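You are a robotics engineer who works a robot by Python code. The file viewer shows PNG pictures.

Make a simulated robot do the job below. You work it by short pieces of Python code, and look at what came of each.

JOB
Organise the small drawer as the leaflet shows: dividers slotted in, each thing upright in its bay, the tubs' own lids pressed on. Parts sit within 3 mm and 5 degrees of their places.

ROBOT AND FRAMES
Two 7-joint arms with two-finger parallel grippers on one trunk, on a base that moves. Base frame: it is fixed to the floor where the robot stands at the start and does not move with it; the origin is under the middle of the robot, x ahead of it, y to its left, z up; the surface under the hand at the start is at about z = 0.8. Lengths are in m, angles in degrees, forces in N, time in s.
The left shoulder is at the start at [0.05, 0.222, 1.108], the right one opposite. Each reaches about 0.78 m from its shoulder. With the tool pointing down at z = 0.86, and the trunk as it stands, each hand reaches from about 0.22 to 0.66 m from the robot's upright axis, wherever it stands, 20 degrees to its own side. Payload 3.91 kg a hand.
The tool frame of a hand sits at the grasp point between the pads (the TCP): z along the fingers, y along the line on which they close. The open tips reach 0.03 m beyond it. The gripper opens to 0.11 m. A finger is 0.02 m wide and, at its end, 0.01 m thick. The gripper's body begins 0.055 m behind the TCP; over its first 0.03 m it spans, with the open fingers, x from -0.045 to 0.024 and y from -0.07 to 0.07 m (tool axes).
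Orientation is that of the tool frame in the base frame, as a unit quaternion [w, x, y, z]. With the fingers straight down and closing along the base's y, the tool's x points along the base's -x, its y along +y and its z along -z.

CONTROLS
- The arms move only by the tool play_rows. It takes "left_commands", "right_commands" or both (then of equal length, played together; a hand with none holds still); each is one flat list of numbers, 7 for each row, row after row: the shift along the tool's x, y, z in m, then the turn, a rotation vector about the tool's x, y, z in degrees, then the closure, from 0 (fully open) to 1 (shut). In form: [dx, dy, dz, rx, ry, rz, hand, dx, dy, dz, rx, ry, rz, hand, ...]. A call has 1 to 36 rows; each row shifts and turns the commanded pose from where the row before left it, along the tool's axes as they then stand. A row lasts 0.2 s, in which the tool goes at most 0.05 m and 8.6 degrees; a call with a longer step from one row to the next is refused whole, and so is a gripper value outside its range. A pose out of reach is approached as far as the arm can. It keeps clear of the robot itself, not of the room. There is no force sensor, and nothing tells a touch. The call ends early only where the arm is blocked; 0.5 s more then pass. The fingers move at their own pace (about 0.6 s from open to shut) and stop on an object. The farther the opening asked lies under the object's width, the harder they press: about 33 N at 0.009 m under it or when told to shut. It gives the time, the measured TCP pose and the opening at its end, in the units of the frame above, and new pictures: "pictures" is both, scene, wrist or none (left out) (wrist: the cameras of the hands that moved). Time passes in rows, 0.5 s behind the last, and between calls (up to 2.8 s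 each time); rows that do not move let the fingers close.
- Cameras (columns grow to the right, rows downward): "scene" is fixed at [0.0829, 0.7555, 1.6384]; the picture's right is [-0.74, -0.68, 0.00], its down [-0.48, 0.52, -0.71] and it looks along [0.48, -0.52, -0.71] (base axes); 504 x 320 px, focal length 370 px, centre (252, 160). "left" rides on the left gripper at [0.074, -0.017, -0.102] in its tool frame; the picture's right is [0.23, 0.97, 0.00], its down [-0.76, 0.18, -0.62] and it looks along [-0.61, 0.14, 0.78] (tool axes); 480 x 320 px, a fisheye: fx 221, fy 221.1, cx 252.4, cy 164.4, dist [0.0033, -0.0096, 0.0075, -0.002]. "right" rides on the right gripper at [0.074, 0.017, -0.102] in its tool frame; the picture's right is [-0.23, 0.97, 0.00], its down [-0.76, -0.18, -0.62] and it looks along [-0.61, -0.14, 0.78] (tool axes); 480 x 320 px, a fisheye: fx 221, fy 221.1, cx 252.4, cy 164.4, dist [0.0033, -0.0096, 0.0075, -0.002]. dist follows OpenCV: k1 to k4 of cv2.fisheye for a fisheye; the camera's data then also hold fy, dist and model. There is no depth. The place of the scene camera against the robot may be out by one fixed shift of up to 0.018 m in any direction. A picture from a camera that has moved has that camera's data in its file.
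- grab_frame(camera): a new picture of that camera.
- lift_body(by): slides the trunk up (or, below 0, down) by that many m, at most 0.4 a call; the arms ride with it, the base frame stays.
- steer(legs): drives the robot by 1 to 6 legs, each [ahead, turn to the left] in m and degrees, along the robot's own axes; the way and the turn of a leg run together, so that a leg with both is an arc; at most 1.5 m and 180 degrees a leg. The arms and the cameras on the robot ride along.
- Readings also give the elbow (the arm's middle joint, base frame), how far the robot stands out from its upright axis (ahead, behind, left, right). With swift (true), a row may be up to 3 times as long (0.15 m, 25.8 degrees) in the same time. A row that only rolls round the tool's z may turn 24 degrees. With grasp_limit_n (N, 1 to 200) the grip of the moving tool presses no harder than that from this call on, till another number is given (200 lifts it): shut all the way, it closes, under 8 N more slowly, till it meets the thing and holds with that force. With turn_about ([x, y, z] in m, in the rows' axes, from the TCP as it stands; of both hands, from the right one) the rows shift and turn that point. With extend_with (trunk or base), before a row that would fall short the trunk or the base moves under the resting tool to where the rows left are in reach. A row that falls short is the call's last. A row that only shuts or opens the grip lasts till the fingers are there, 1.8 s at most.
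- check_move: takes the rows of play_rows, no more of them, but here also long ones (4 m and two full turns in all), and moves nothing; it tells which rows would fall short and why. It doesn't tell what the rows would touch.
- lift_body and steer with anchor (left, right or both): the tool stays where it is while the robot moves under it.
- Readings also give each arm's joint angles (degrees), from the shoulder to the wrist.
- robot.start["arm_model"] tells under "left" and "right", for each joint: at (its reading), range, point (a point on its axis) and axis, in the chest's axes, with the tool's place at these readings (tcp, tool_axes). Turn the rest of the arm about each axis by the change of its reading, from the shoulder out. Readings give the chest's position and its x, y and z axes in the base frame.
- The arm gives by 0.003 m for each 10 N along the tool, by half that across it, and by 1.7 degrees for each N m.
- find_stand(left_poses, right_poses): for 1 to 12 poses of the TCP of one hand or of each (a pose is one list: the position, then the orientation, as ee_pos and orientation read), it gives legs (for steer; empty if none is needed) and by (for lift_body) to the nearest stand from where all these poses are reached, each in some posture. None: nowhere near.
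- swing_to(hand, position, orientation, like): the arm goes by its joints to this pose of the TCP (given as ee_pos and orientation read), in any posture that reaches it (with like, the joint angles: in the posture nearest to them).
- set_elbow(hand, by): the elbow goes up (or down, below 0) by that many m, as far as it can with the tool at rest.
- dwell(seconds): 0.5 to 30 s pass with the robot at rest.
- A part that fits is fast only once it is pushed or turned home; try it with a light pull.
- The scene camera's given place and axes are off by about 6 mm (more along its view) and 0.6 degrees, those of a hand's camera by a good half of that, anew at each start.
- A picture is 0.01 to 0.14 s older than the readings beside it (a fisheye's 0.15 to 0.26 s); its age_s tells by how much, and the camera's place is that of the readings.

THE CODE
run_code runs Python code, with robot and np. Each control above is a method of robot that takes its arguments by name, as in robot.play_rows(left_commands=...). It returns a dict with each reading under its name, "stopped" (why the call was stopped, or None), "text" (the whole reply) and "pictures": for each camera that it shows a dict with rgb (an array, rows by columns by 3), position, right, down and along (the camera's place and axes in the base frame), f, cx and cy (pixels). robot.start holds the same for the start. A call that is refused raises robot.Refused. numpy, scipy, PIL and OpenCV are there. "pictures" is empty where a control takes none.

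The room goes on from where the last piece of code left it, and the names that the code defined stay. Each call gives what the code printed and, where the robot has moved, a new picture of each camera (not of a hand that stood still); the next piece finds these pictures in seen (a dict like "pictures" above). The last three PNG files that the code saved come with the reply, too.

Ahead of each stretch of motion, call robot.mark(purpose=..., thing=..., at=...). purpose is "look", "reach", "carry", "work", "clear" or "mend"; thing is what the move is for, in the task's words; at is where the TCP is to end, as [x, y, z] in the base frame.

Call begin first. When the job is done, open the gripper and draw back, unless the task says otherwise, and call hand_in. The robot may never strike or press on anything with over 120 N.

Request:
begin()

```text
The code runs in /workdir/runs/start0.
t: 0.0
left_ee_pos: [0.3053, 0.1533, 1.0818]
left_orientation: [0.0, 0.0, 1.0, 0.0]
left_width: 0.1099
left_joint angles: [102.5, 44.6, -67.0, 123.7, -63.6, 110.3, -94.2]
left_elbow: [0.2689, 0.4182, 1.1627]
right_ee_pos: [0.3894, -0.1089, 1.1041]
right_orientation: [0.0, 0.001, 1.0, 0.001]
right_width: 0.1101
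right_joint angles: [103.8, 31.1, -70.6, 101.1, -72.0, 113.0, -104.1]
right_elbow: [0.3055, -0.3598, 1.1769]
trunk travel left (down, up): [-0.35, 0.132]
robot x, y, heading: [0.0031, 0.0007, 0.0]
stands out: [0.433, 0.293, 0.486, 0.426]
chest position: [-0.0006, -0.0007, 1.1091]
chest axes: [[1.0, 0.0, 0.0], [0.0, 1.0, 0.0], [0.0, 0.0, 1.0]]
at 0 s; pictures: scene, right, left
```

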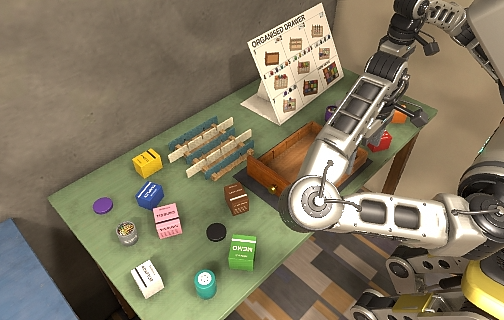

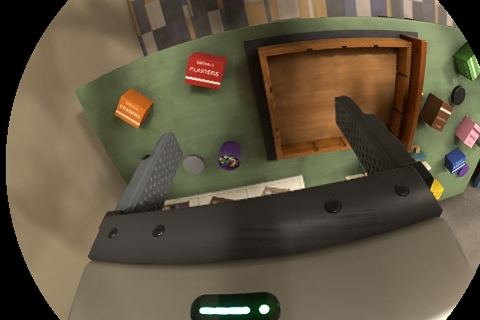

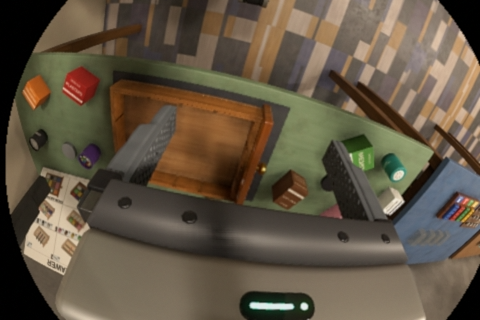

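```python
from PIL import Image
import cv2, os
print(robot.start.keys())
P=robot.start['pictures']
for k,v in P.items():
    print(k,{a:b for a,b in v.items() if a!='rgb'}, v['rgb'].shape)
def up(rgb,box,s,name):
    im=Image.fromarray(rgb).crop(box); im=im.resize((int(im.width*s),int(im.height*s)),Image.BICUBIC); im.save(name)
up(P['scene']['rgb'],(0,0,504,320),3,'a.png')
up(P['scene']['rgb'],(235,0,355,130),8,'b.png')
print(robot.start['arm_model'])
print(os.listdir('.'))
```

```text
dict_keys(['stopped', 'text', 't', 'left_ee_pos', 'left_orientation', 'left_width', 'left_joint angles', 'left_elbow', 'right_ee_pos', 'right_orientation', 'right_width', 'right_joint angles', 'right_elbow', 'trunk travel left (down, up)', 'robot x, y, heading', 'stands out', 'chest position', 'chest axes', 'pictures', 'arm_model'])
scene {'position': array([0.0829, 0.7555, 1.6384]), 'right': array([-0.7351, -0.678 ,  0.    ]), 'down': array([-0.4803,  0.5207, -0.7058]), 'along': array([ 0.4785, -0.5188, -0.7084]), 'f': 369.8, 'cx': 252.0, 'cy': 160.0, 'age_s': 0.079} (320, 504, 3)
right {'position': array([ 0.3145, -0.0929,  1.2078]), 'right': array([2.306e-01, 9.731e-01, 2.000e-04]), 'down': array([ 0.7618, -0.1806,  0.6221]), 'along': array([ 0.6053, -0.1433, -0.783 ]), 'f': 221.0, 'cx': 252.4, 'cy': 164.4, 'fy': 221.1, 'dist': array([ 0.0033, -0.0096,  0.0075, -0.002 ]), 'model': 'fisheye', 'age_s': 0.169} (320, 480, 3)
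left {'position': array([0.2317, 0.1356, 1.184 ]), 'right': array([-0.2292,  0.9734, -0.0014]), 'down': array([0.7617, 0.1802, 0.6224]), 'along': array([ 0.606 ,  0.1416, -0.7827]), 'f': 221.0, 'cx': 252.4, 'cy': 164.4, 'fy': 221.1, 'dist': array([ 0.0033, -0.0096,  0.0075, -0.002 ]), 'model': 'fisheye', 'age_s': 0.234} (320, 480, 3)
{'left': {'at': [102.49, 44.63, -67.02, 123.7, -63.59, 110.29, -94.19], 'range': [[-66.0, 170.0], [-23.0, 147.0], [-147.0, 147.0], [2.0, 144.0], [-164.0, 164.0], [-115.0, 115.0], [-172.0, 172.0]], 'point': [[0.05, 0.1578, 0.0], [0.05, 0.2222, 0.0], [0.112, 0.285, 0.0137], [0.2677, 0.4182, 0.0562], [0.2918, 0.3365, 0.0967], [0.3054, 0.1534, 0.1648], [0.3054, 0.1533, 0.1098]], 'axis': [[0.0, -1.0, 0.0], [-0.2164, 0.0, 0.9763], [-0.6948, -0.7025, -0.154], [0.467, -0.2779, -0.8395], [-0.0695, 0.9349, -0.3481], [0.9972, 0.0742, 0.0003], [-0.0004, 0.0015, 1.0]], 'slides': [False, False, False, False, False, False, False], 'tcp': [0.3054, 0.1531, -0.0252], 'tool_axes': [[-1.0, -0.0012, -0.0004], [-0.0012, 1.0, -0.0015], [0.0004, -0.0015, -1.0]]}, 'right': {'at': [103.76, 31.06, -70.6, 101.1, -71.98, 113.0, -104.12], 'range': [[-66.0, 170.0], [-23.0, 147.0], [-147.0, 147.0], [2.0, 144.0], [-164.0, 164.0], [-115.0, 115.0], [-172.0, 172.0]], 'point': [[0.05, -0.1578, 0.0], [0.05, -0.2222, 0.0], [0.1243, -0.2683, 0.0182], [0.3055, -0.3596, 0.0694], [0.3442, -0.2844, 0.1111], [0.3885, -0.1097, 0.1877], [0.3884, -0.1096, 0.1327]], 'axis': [[0.0, -1.0, 0.0], [0.2378, 0.0, -0.9713], [0.8321, -0.5159, 0.2037], [-0.3907, -0.2845, 0.8754], [0.2261, 0.8922, 0.3909], [-0.9694, 0.2454, 0.0004], [-0.0004, 0.0004, -1.0]], 'slides': [False, False, False, False, False, False, False], 'tcp': [0.3884, -0.1096, -0.0023], 'tool_axes': [[-1.0, 0.0016, 0.0004], [0.0016, 1.0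, 0.0004], [-0.0004, 0.0004, -1.0]]}}
['now.json', '.link', '.new', 'a.png', '.mark', '.shown', 'printed.txt', 'pics', 'b.png']
at 0 s; pictures: a.png, b.png
```

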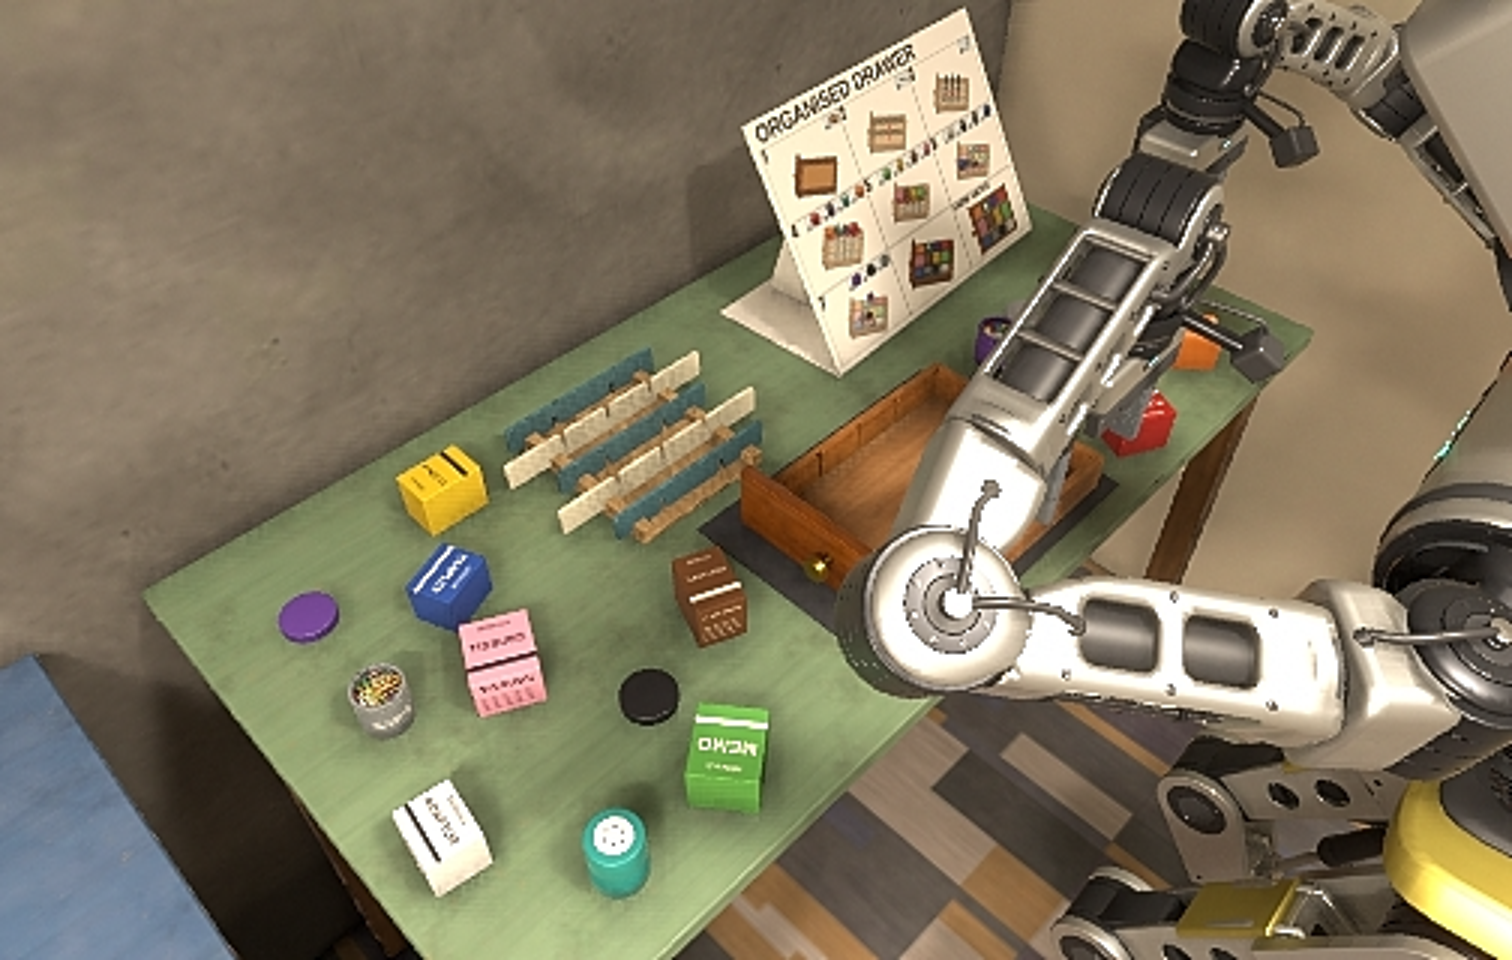

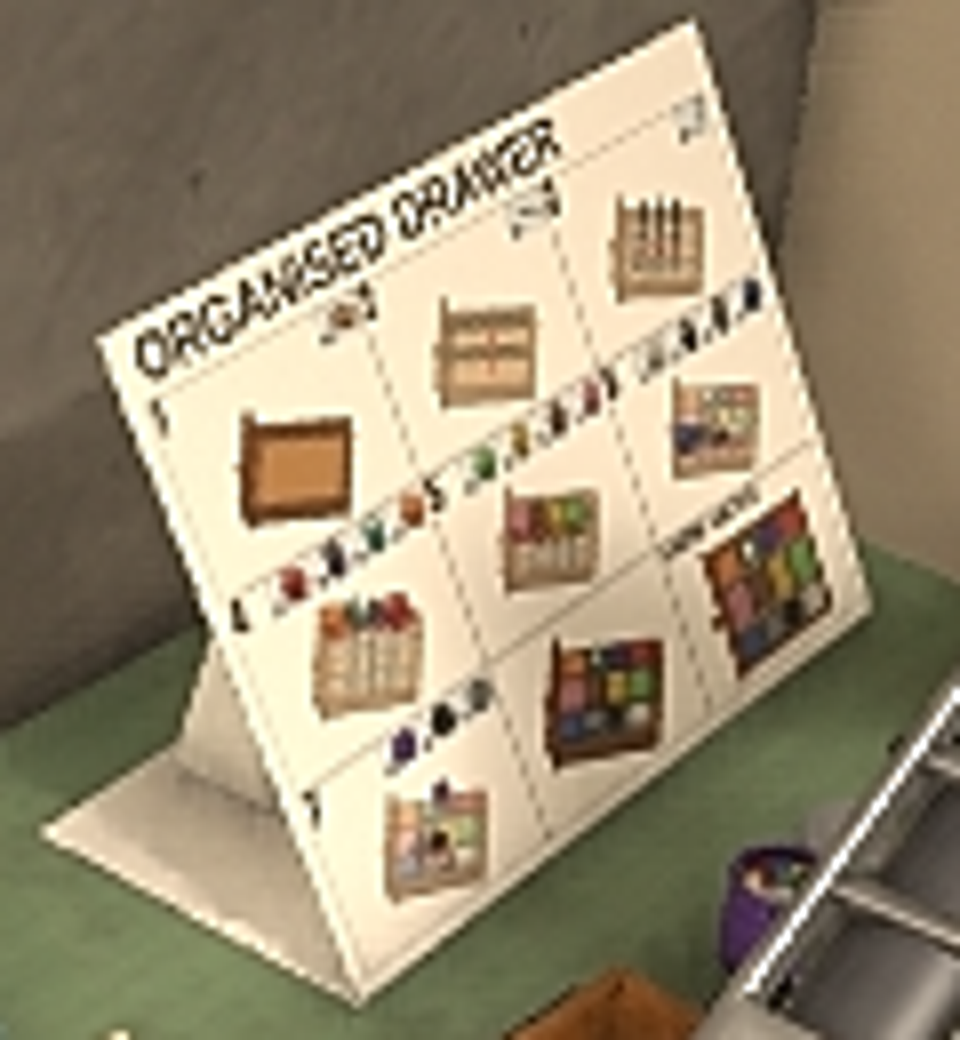

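```python
from scipy.spatial.transform import Rotation as Rot, Slerp
from scipy.optimize import least_squares
np.set_printoptions(precision=4,suppress=True,linewidth=160)
def Rc(c): 
    M=np.array([c['right'],c['down'],c['along']]).T
    u,s,vt=np.linalg.svd(M); return u@vt
def proj(c,X):
    X=np.atleast_2d(np.array(X,float)); q=(X-c['position'])@Rc(c)
    if c.get('model')=='fisheye':
        r=np.hypot(q[:,0],q[:,1]); th=np.arctan2(r,q[:,2]); k=c['dist']
        td=th*(1+k[0]*th**2+k[1]*th**4+k[2]*th**6+k[3]*th**8); s=td/np.maximum(r,1e-12)
        return np.c_[c['cx']+c['f']*q[:,0]*s, c['cy']+c['fy']*q[:,1]*s]
    return np.c_[c['cx']+c['f']*q[:,0]/q[:,2], c['cy']+c['f']*q[:,1]/q[:,2]]
def ray(c,uv):
    uv=np.atleast_2d(np.array(uv,float))
    x=(uv[:,0]-c['cx'])/c['f']; y=(uv[:,1]-c['cy'])/c.get('fy',c['f'])
    if c.get('model')=='fisheye':
        td=np.hypot(x,y); th=td.copy(); k=c['dist']
        for i in range(10): th=td/(1+k[0]*th**2+k[1]*th**4+k[2]*th**6+k[3]*th**8)
        s=np.sin(th)/np.maximum(td,1e-12); d=np.c_[x*s,y*s,np.cos(th)]
    else:
        d=np.c_[x,y,np.ones_like(x)]; d/=np.linalg.norm(d,axis=1)[:,None]
    return d@Rc(c).T
def onz(c,uv,z):
    d=ray(c,uv); t=(z-c['position'][2])/d[:,2]; return c['position']+d*t[:,None]
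def tri(obs):
    A=np.zeros((3,3));b=np.zeros(3)
    for c,uv in obs:
        d=ray(c,uv)[0]; M=np.eye(3)-np.outer(d,d); A+=M; b+=M@c['position']
    X=np.linalg.solve(A,b)
    return X,[np.round(proj(c,X)[0]-uv,1) for c,uv in obs]
def ortho(c,x0,x1,y0,y1,z,res=0.001,grid=0.05,name=None):
    # top view: up = +x, left = +y
    xs=np.arange(x1,x0,-res); ys=np.arange(y1,y0,-res)
    Y,X=np.meshgrid(ys,xs); pts=np.c_[X.ravel(),Y.ravel(),np.full(X.size,z)]
    uv=proj(c,pts).astype(np.float32)
    im=cv2.remap(c['rgb'],uv[:,0].reshape(X.shape),uv[:,1].reshape(X.shape),cv2.INTER_CUBIC)
    im=np.ascontiguousarray(im)
    if grid:
        ov=im.copy()
        for x in np.arange(np.ceil(x0/grid)*grid,x1,grid):
            r=int(round((x1-x)/res)); cv2.line(ov,(0,r),(im.shape[1],r),(255,255,255),1); cv2.putText(im,'%.3f'%x,(2,r-2),0,0.4,(255,255,0),1); cv2.putText(ov,'%.3f'%x,(2,r-2),0,0.4,(255,255,0),1)
        for y in np.arange(np.ceil(y0/grid)*grid,y1,grid):
            r=int(round((y1-y)/res)); cv2.line(ov,(r,0),(r,im.shape[0]),(255,255,255),1); cv2.putText(im,'%.3f'%y,(r+2,12),0,0.4,(255,255,0),1); cv2.putText(ov,'%.3f'%y,(r+2,12),0,0.4,(255,255,0),1)
        im=cv2.addWeighted(im,0.75,ov,0.25,0)
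    if name: Image.fromarray(im).save(name)
    return im
S0,L0,R0=P['scene'],P['left'],P['right']
ortho(S0,0.15,0.9,-0.55,0.75,0.8,name='a.png')
up(R0['rgb'],(60,0,480,220),3.5,'b.png')
up(L0['rgb'],(0,40,480,280),3,'c.png')
```

```text
at 0 s; pictures: a.png, b.png, c.png
```

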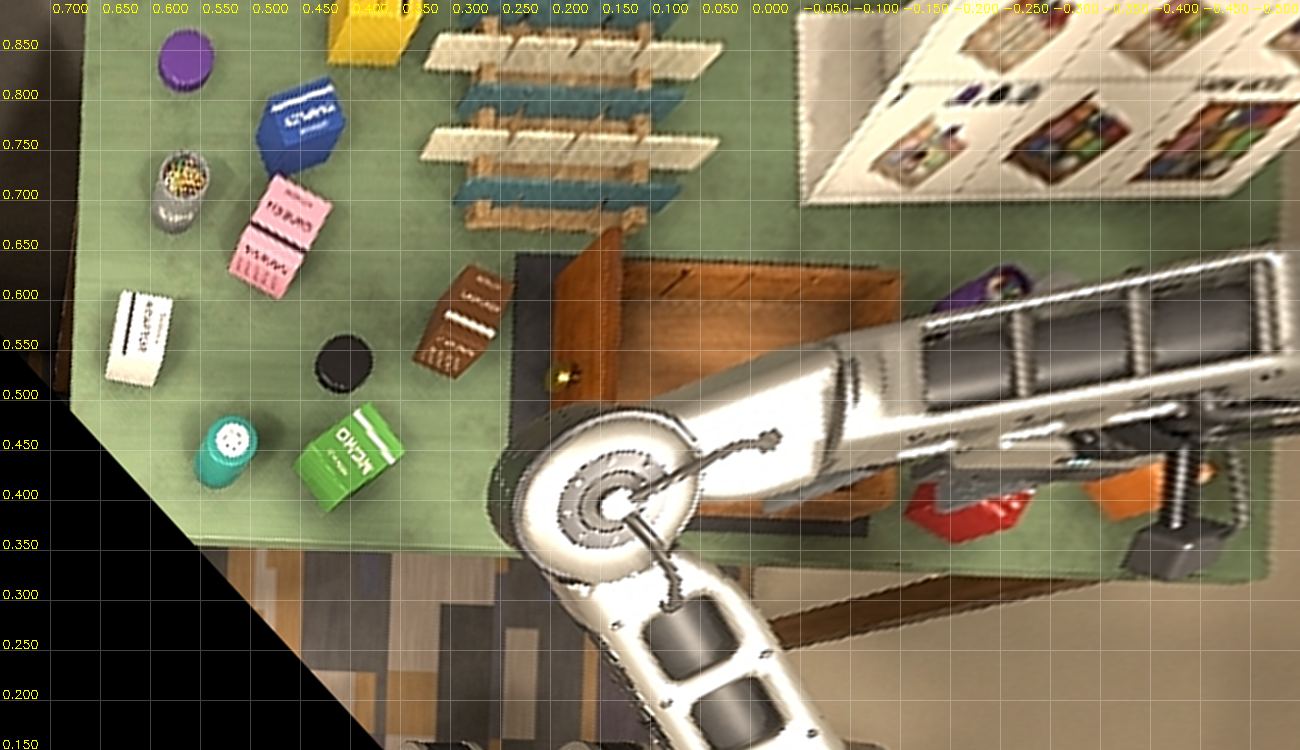

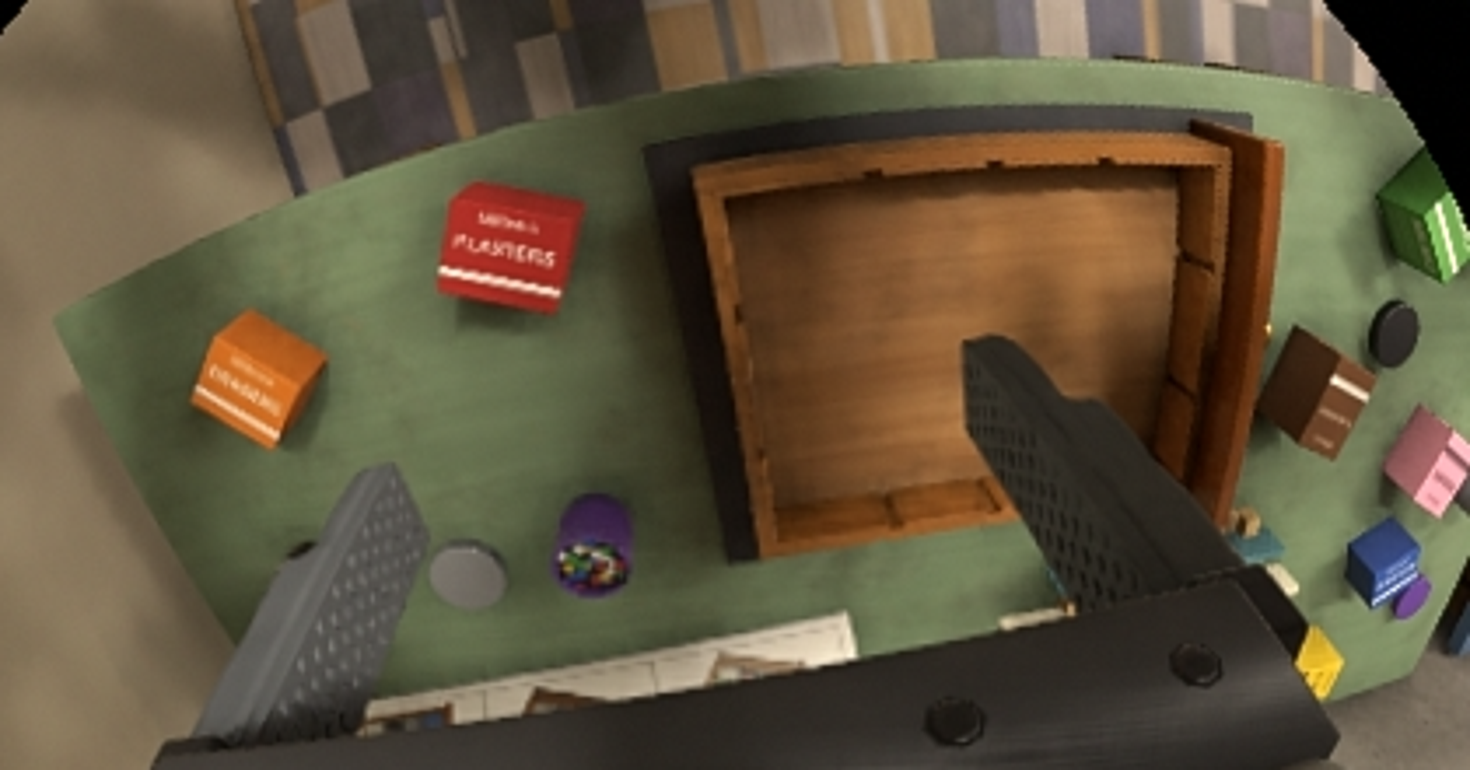

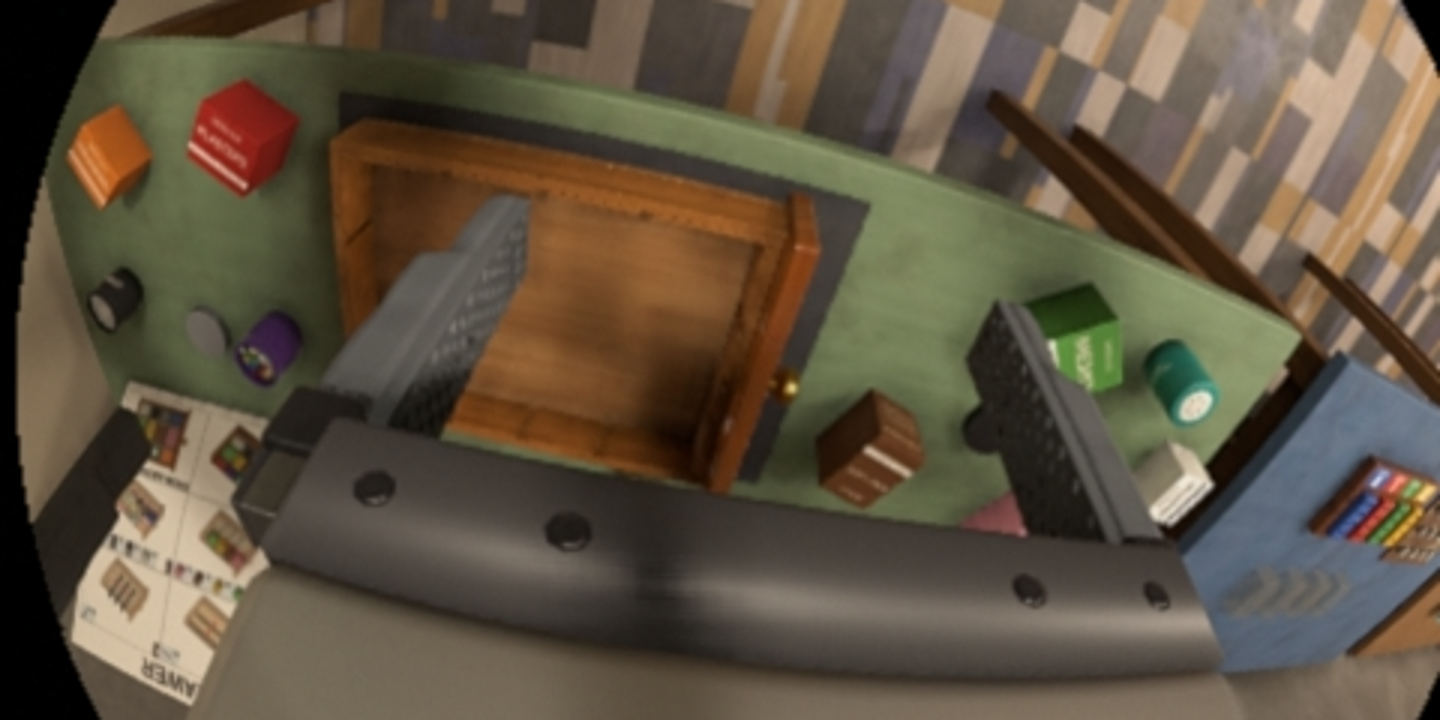

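```python
r=lambda x,y:(60+x/3.5,y/3.5); l=lambda x,y:(x/3,40+y/3); s=lambda x,y:(x/3,y/3)
print('mat NR',tri([(R0,r(645,147)),(L0,l(340,93)),(S0,s(1118,484))]))
print('mat NR',tri([(R0,r(645,147)),(L0,l(340,93))]))
print('mat NL',tri([(R0,r(1252,114)),(L0,l(868,205))]))
print('drawer top NR',tri([(R0,r(693,172)),(L0,l(331,143)),(S0,s(1103,458))]))
print('drawer top FR',tri([(R0,r(760,557)),(S0,s(940,364))]))
print('leaf BL',tri([(R0,r(848,611)),(S0,s(838,375))]))
print('leaf BR',tri([(L0,l(128,383)),(S0,s(1031,230))]))
print('leaf TR',tri([(L0,l(193,704)),(S0,s(964,8))]))
print('knob',tri([(L0,l(787,385)),(S0,s(820,569))]))
print('teal top',tri([(L0,l(1196,405)),(S0,s(614,834))]))
print('grey lid',tri([(L0,l(205,331)),(R0,r(467,575))]))
print('table NR',onz(R0,r(55,320),0.8),onz(S0,s(1313,328),0.8))
ortho(S0,0.3,1.1,-0.55,0.75,0.8,name='a.png')
```

```text
mat NR (array([ 0.3622, -0.1163,  0.798 ]), [array([1.4, 1.8]), array([-0.9, -1.5]), array([0.1, 0.2])])
mat NR (array([ 0.3622, -0.1166,  0.7963]), [array([1.3, 1.7]), array([-0.5, -1.8])])
mat NL (array([0.3737, 0.2378, 0.8091]), [array([0.9, 1.5]), array([-0.3, -1.9])])
drawer top NR (array([ 0.3771, -0.0945,  0.8427]), [array([2.4, 3.6]), array([-0.6, -2.8]), array([0.6, 0.1])])
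drawer top FR (array([ 0.5949, -0.1064,  0.8414]), [array([-0. , -0.4]), array([-0.1, -0.2])])
leaf BL (array([ 0.6963, -0.0539,  0.7965]), [array([0. , 0.9]), array([0.3, 0.6])])
leaf BR (array([ 0.6951, -0.4615,  0.807 ]), [array([-0.,  0.]), array([-0.,  0.])])
leaf TR (array([ 0.7194, -0.2198,  1.1252]), [array([-15.2,  10.1]), array([-8.4, 15.2])])
knob (array([0.4975, 0.2187, 0.8445]), [array([ 0.4, -0.8]), array([-0.3, -0.6])])
teal top (array([0.4354, 0.5327, 0.8571]), [array([ 0.2, -0.6]), array([-0.4, -0.5])])
grey lid (array([ 0.6042, -0.3102,  0.7914]), [array([-0.1, -0.5]), array([0.3, 0.5])])
table NR [[ 0.3198 -0.5224  0.8   ]] [[ 0.3231 -0.5199  0.8   ]]
at 0 s; pictures: a.png
```

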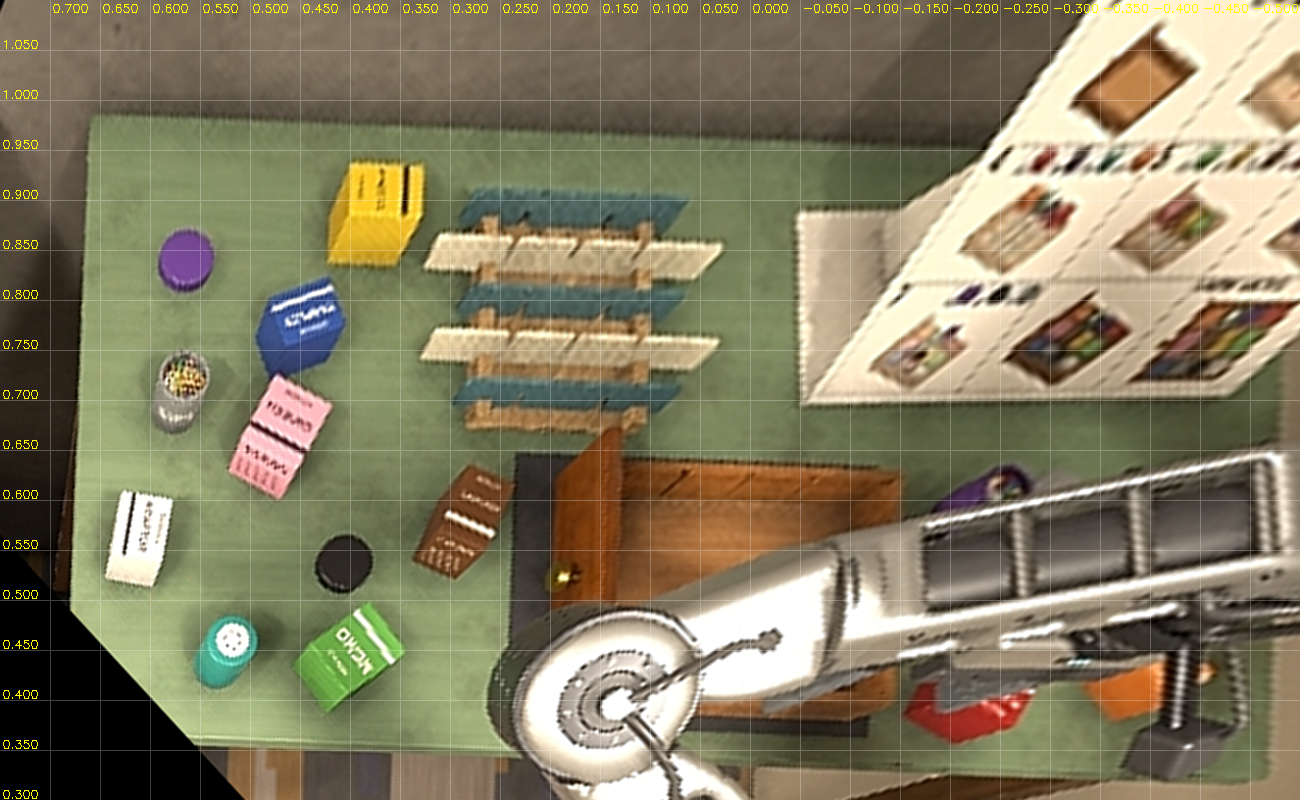

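```python
def leafpts(p):
    x,y,yaw,w,h,tilt=p
    u=np.array([np.sin(yaw),-np.cos(yaw),0]); b=np.array([np.cos(yaw),np.sin(yaw),0]); v=b*np.sin(tilt)+np.array([0,0,1])*np.cos(tilt)
    o=np.array([x,y,0.802]); return np.array([o+v*h,o+v*h+u*w,o+u*w,o])
obs=np.array([s(742,126),s(964,8),s(1031,230),s(838,375)])
f_=least_squares(lambda p:(proj(S0,leafpts(p))-obs).ravel(),[0.7,-0.05,0,0.42,0.3,0.3]); print(f_.x,f_.fun); LEAF=leafpts(f_.x); print(LEAF)

def q2R(q): return Rot.from_quat([q[1],q[2],q[3],q[0]])
def R2q(R): q=R.as_quat(); return [q[3],q[0],q[1],q[2]]
DOWN=q2R([0,0,1,0])
def ori(yaw=0,pitch=0,roll=0):
    # yaw about base z; pitch>0: fingers lean toward tool -x (ahead); roll about the ahead axis
    return Rot.from_euler('z',yaw,degrees=True)*Rot.from_euler('y',-pitch,degrees=True)*Rot.from_euler('x',roll,degrees=True)*DOWN
ST={'last':robot.start}
CMD={h:[np.array(robot.start[h+'_ee_pos']),q2R(robot.start[h+'_orientation']),0.0] for h in('left','right')}
def rows_from(h,poses):
    p,R,g=CMD[h]; out=[]
    for (p2,R2,g2) in poses:
        out+=list(R.inv().apply(np.array(p2)-p))+list((R.inv()*R2).as_rotvec(degrees=True))+[float(g2)]
        p,R=np.array(p2),R2
    return [float(x) for x in out]
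def line(a,b,v=0.045,w=8.0,n=None):
    p,R,g=a; p2,R2,g2=b; p=np.array(p);p2=np.array(p2)
    if n is None: n=max(1,int(np.ceil(max(np.linalg.norm(p2-p)/v,np.degrees((R.inv()*R2).magnitude())/w))))
    sl=Slerp([0,1],Rot.concatenate([R,R2]))
    return [(p+(p2-p)*t,sl(t),g+(g2-g)*t) for t in np.arange(1,n+1)/n]
def camat(h,p,R):
    sg=1 if h=='right' else -1
    c=dict(P[h]); c['position']=np.array(p)+R.apply([0.074,0.017*sg,-0.102])
    c['right']=R.apply([-0.23*sg,0.97,0]); c['down']=R.apply([-0.76,-0.18*sg,-0.62]); c['along']=R.apply([-0.61,-0.14*sg,0.78]); return c
for pos,R in [([0.58,-0.25,0.98],ori(0,55)),([0.6,-0.27,0.97],ori(0,50)),([0.56,-0.27,1.0],ori(0,55))]:
    c=camat('right',pos,R); print(c['position'],proj(c,LEAF).round(0).tolist())
    print(robot.check_move(right_commands=rows_from('right',line(CMD['right'],(pos,R,0))))['text'])
```

```text
[ 0.6949 -0.0508  0.0103  0.4177  0.302   0.5247] [-0.1256 -0.0019  0.1259  0.0201 -0.1263  0.0073  0.1291 -0.0228]
[[ 0.8461 -0.0493  1.0633]
 [ 0.8504 -0.467   1.0633]
 [ 0.6992 -0.4685  0.802 ]
 [ 0.6949 -0.0508  0.802 ]]
[ 0.454  -0.233   0.9779] [[383.0, 176.0], [175.0, 211.0], [104.0, 69.0], [382.0, -0.0]]
every row is in reach
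[ 0.4743 -0.253   0.9789] [[400.0, 192.0], [181.0, 230.0], [111.0, 74.0], [400.0, 9.0]]
every row is in reach
[ 0.434  -0.253   0.9979] [[386.0, 163.0], [185.0, 199.0], [121.0, 57.0], [383.0, -3.0]]
every row is in reach
at 0 s; pictures: scene
```

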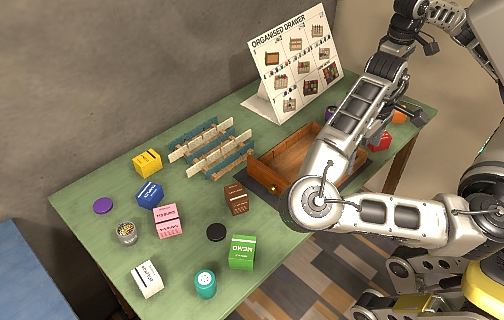

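```python
LOG=[]
def play(left=None,right=None,pics='wrist',**kw):
    a={}
    n=max(len(left or []),len(right or []))
    if left: left=left+[left[-1]]*(n-len(left))
    if right: right=right+[right[-1]]*(n-len(right))
    res=None
    for i in range(0,n,36):
        a={}
        if left: a['left_commands']=rows_from('left',left[i:i+36])
        if right: a['right_commands']=rows_from('right',right[i:i+36])
        if pics and i+36>=n: a['pictures']=pics
        res=robot.play_rows(**a,**kw)
        if left: CMD['left']=list(left[i:i+36][-1])
        if right: CMD['right']=list(right[i:i+36][-1])
        ST['last']=res
        if res['stopped']: print('STOPPED',res['stopped'],res['text']); break
    for h,q in(('left',left),('right',right)):
        if q:
            e=np.array(res[h+'_ee_pos'])-CMD[h][0]; er=(q2R(res[h+'_orientation'])*CMD[h][1].inv()).as_rotvec(degrees=True)
            print(h,'t',res['t'],'pos',res[h+'_ee_pos'],'err mm',(e*1000).round(1),'rot err',er.round(2),'w',res[h+'_width'],'j',res[h+'_joint angles'])
    return res
def chk(h,poses):
    return robot.check_move(**{h+'_commands':rows_from(h,poses)})['text']
def smooth(a,b,v=0.04,w=7.0):
    p,R,g=a; p2,R2,g2=b; p=np.array(p);p2=np.array(p2)
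    n=max(1,int(np.ceil(1.15*max(np.linalg.norm(p2-p)/v,np.degrees((R.inv()*R2).magnitude())/w))))
    sl=Slerp([0,1],Rot.concatenate([R,R2]))
    wts=np.ones(n)
    if n>=4: wts[0]=wts[-1]=0.55
    ts=np.minimum(np.cumsum(wts)/wts.sum(),1)
    return [(p+(p2-p)*t,sl(t),g+(g2-g)*t) for t in ts]
for pos,R in [([0.655,-0.285,1.02],ori(0,42)),([0.655,-0.27,1.02],ori(8,42,-8)),([0.65,-0.27,1.03],ori(0,45,0))]:
    c=camat('right',pos,R); print(c['position'],proj(c,LEAF).round(0).tolist())
    print(chk('right',smooth(CMD['right'],(pos,R,0))))
```

```text
[ 0.5318 -0.268   1.0463] [[424.0, 180.0], [169.0, 225.0], [109.0, 41.0], [402.0, -23.0]]
every row is in reach
[ 0.5309 -0.2561  1.0438] [[409.0, 197.0], [151.0, 213.0], [111.0, 26.0], [411.0, -8.0]]
every row is in reach
[ 0.5255 -0.253   1.0498] [[413.0, 169.0], [162.0, 213.0], [101.0, 37.0], [390.0, -32.0]]
every row is in reach
at 0 s; pictures: scene
```

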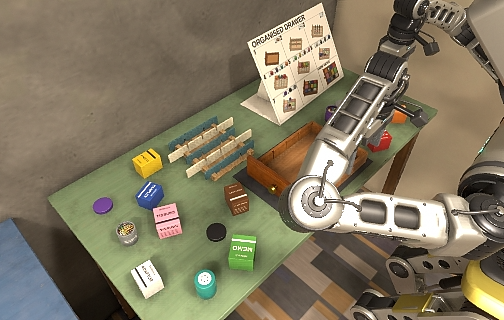

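```python
tgt=([0.65,-0.28,1.015],ori(8,40,-6),0)
print(proj(camat('right',*tgt[:2]),LEAF).round(0).tolist())
robot.mark(purpose='look',thing='leaflet',at=tgt[0])
res=play(right=smooth(CMD['right'],tgt),pics=None)
def grab(cam,n=1):
    ims=[]
    for i in range(n):
        c=robot.grab_frame(camera=cam)['pictures'][cam]; ims.append(c['rgb'].astype(float))
    c=dict(c); c['rgb']=np.clip(np.mean(ims,0)+0.5,0,255).astype(np.uint8); return c
R1=grab('right',4)
def plane_view(c,o,u,v,W,H,res,name=None):
    a=np.arange(0,W,res); b=np.arange(0,H,res); A,B=np.meshgrid(a,b)
    pts=o+A.ravel()[:,None]*u+B.ravel()[:,None]*v
    uv=proj(c,pts).astype(np.float32)
    im=cv2.remap(c['rgb'],uv[:,0].reshape(A.shape),uv[:,1].reshape(A.shape),cv2.INTER_LANCZOS4)
    if name: Image.fromarray(im).save(name)
    return im
lu=(LEAF[1]-LEAF[0]);lu/=np.linalg.norm(lu); lv=(LEAF[3]-LEAF[0]);lv/=np.linalg.norm(lv)
plane_view(R1,LEAF[0]-0.01*lu-0.01*lv,lu,lv,0.44,0.32,0.0003,'a.png');
```

```text
[[410.0, 201.0], [154.0, 223.0], [114.0, 33.0], [409.0, 2.0]]
right t 2.5 pos [0.6494, -0.2826, 1.0156] err mm [-0.6 -2.6  0.6] rot err [-0.29  0.15  0.18] w 0.1101 j [96.1, 44.6, -89.2, 77.3, -111.0, 63.1, -148.7]
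at 2 s; pictures: scene, right, a.png
```

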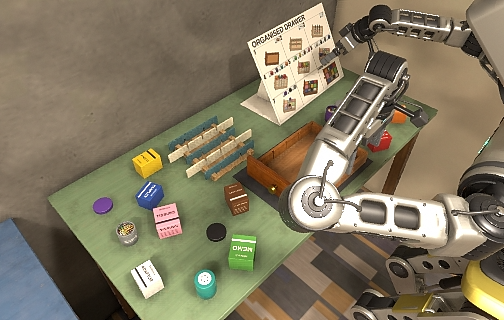

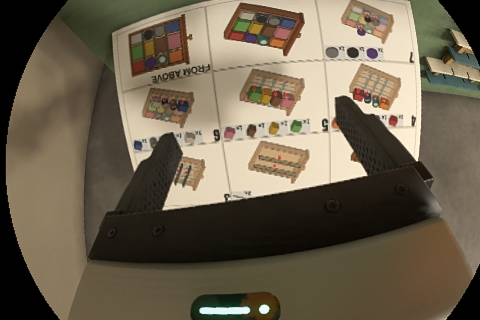

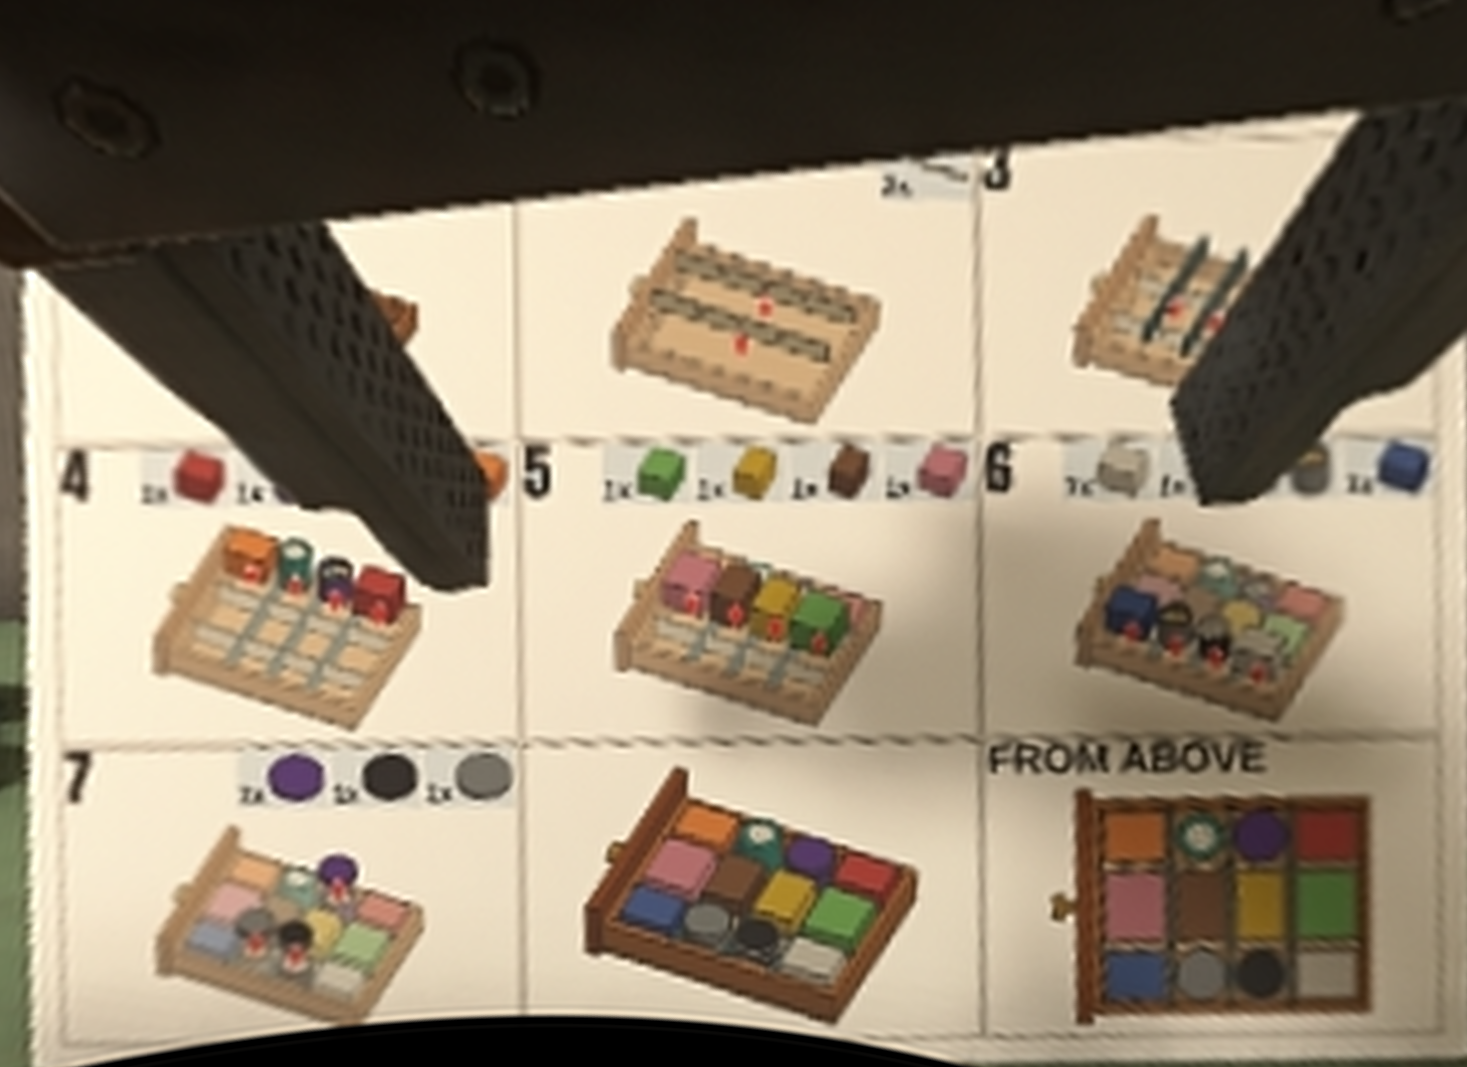

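```python
R1=grab('right',12)
plane_view(R1,LEAF[0]+0.29*lu+0.21*lv,lu,lv,0.13,0.095,0.0001,'a.png');
plane_view(R1,LEAF[0]+0.15*lu+0.025*lv,lu,lv,0.27,0.1,0.0002,'b.png');
S1=grab('scene',12)
up(S1['rgb'],(155,105,265,190),12,'c.png')
```

```text
at 2 s; pictures: a.png, b.png, c.png
```

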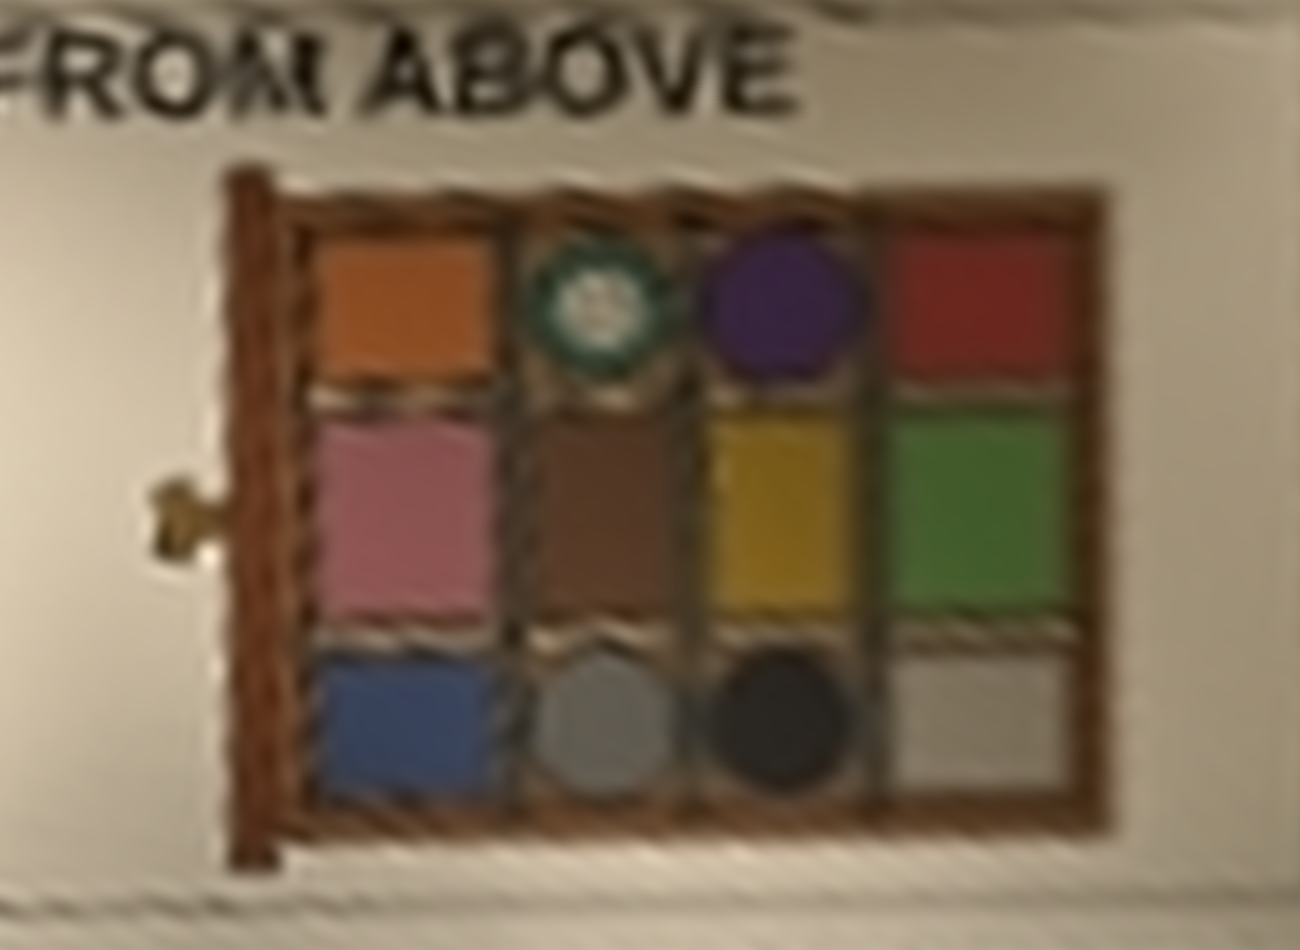

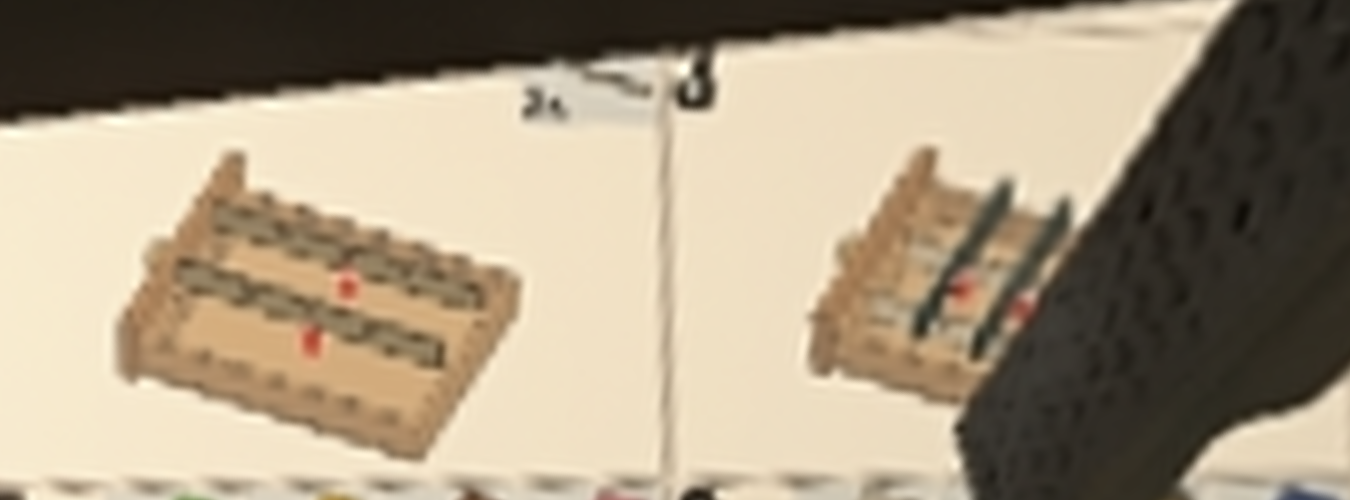

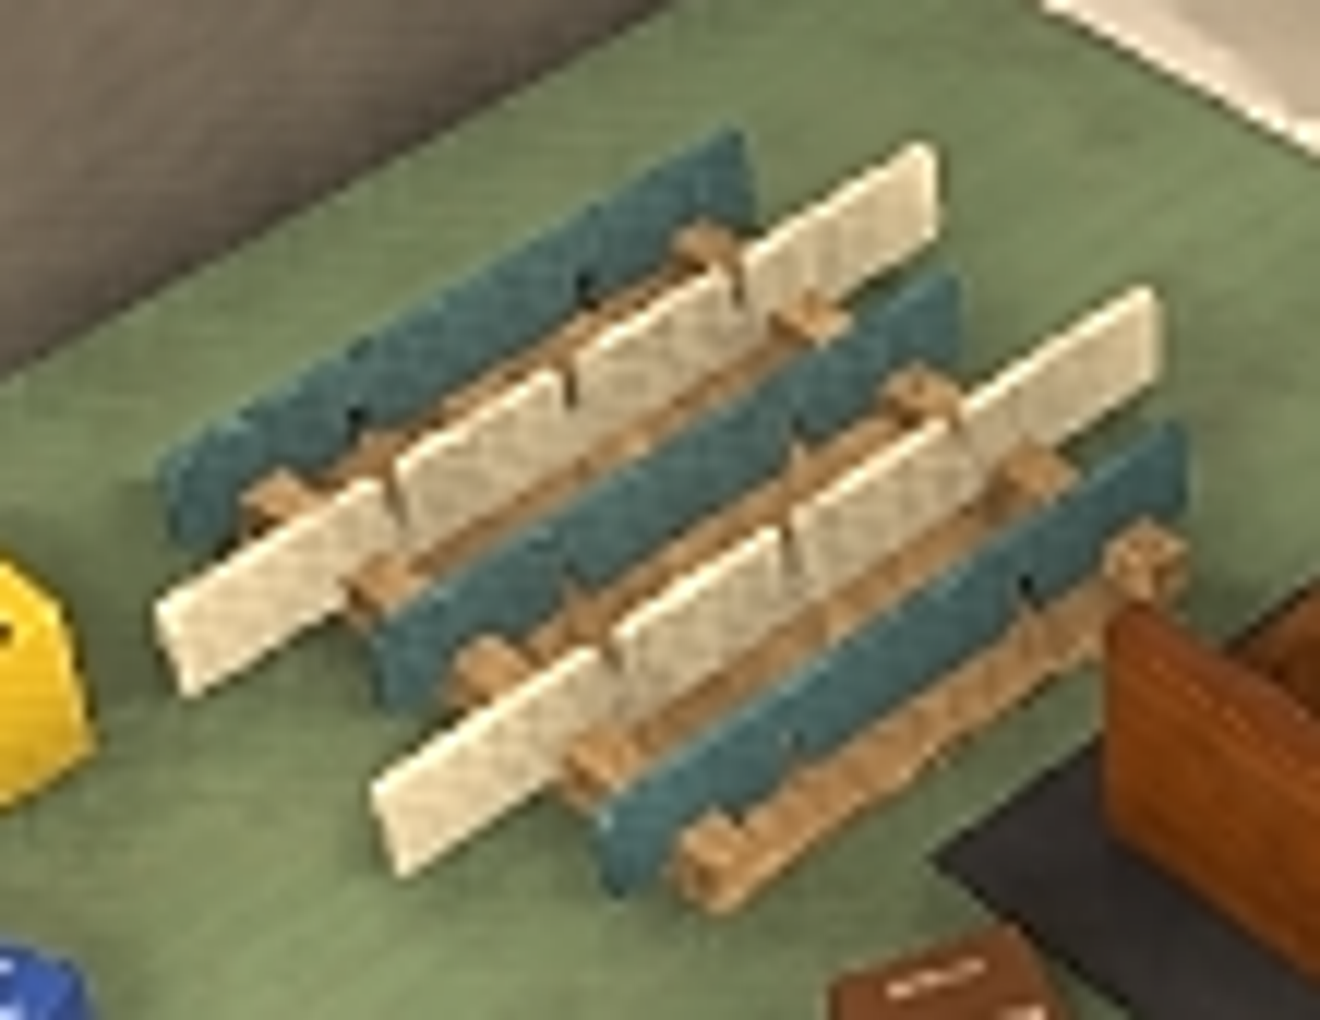

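```python
im=Image.fromarray(S1['rgb']).crop((304,60,504,320)).resize((1000,1300),Image.BICUBIC); a=np.array(im)
def dr(a,c,pts,off,sc,col=(255,0,0),closed=False):
    uv=(proj(c,pts)-off)*sc; cv2.polylines(a,[np.round(uv).astype(np.int32)],closed,col,1,cv2.LINE_AA)
dr(a,S1,[[0,0,z] for z in (0,1.2)],(304,60),5)
for z in (0,0.3,0.6,0.8,1.0):
    th=np.linspace(0,2*np.pi,50); dr(a,S1,np.c_[0.15*np.cos(th),0.15*np.sin(th),np.full(50,z)],(304,60),5,(0,255,255))
Image.fromarray(a).save('a.png')
print(res['text'])
qd=lambda yaw,pitch=0:R2q(ori(yaw,pitch))
for nm,L in [('far teal',[[0.87,0.19,0.86]+qd(-90),[0.87,0.19,0.93]+qd(-90)]),('far teal+drawer',[[0.87,0.19,0.86]+qd(-90),[0.87,0.19,0.93]+qd(-90),[0.49,0.05,0.86]+qd(0)]),
   ('cream',[[0.83,0.19,0.86]+qd(-90),[0.83,0.19,0.93]+qd(-90),[0.45,0.05,0.86]+qd(-90)]),('yellow',[[0.865,0.385,0.88]+qd(0),[0.49,0.02,0.88]+qd(0)])]:
    print(nm,robot.find_stand(left_poses=L)['text'])
```

```text
t: 2.5
left_ee_pos: [0.3052, 0.1533, 1.0819]
left_orientation: [0.0, 0.0, 1.0, 0.0]
left_width: 0.1099
left_joint angles: [102.6, 44.6, -67.0, 123.6, -63.5, 110.4, -94.2]
left_elbow: [0.2689, 0.4182, 1.1627]
right_ee_pos: [0.6494, -0.2826, 1.0156]
right_orientation: [0.343, -0.05, 0.938, -0.027]
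right_width: 0.1101
right_joint angles: [96.1, 44.6, -89.2, 77.3, -111.0, 63.1, -148.7]
right_elbow: [0.2755, -0.4178, 1.1317]
right joints allow a turn about the tool's z of: [350.0, -20.0]
trunk travel left (down, up): [-0.35, 0.132]
robot x, y, heading: [0.0031, 0.0007, 0.0]
stands out: [0.68, 0.293, 0.486, 0.479]
chest position: [0.0004, 0.0009, 1.1079]
chest axes: [[1.0, 0.0, 0.0001], [0.0, 1.0, 0.0], [-0.0001, 0.0, 1.0]]
far teal legs: [[0.0, 53.1], [0.375, 0.0], [0.0, -113.1]]
by: -0.2
far teal+drawer legs: [[0.0, 53.1], [0.375, 0.0], [0.0, -113.1]]
by: -0.2
cream legs: [[0.0, 56.3], [0.2704, 0.0], [0.0, -116.3]]
by: 0.0
yellow legs: [[0.0, 53.1], [0.375, 0.0], [0.0, -113.1]]
by: -0.2
at 2 s; pictures: scene, a.png
```

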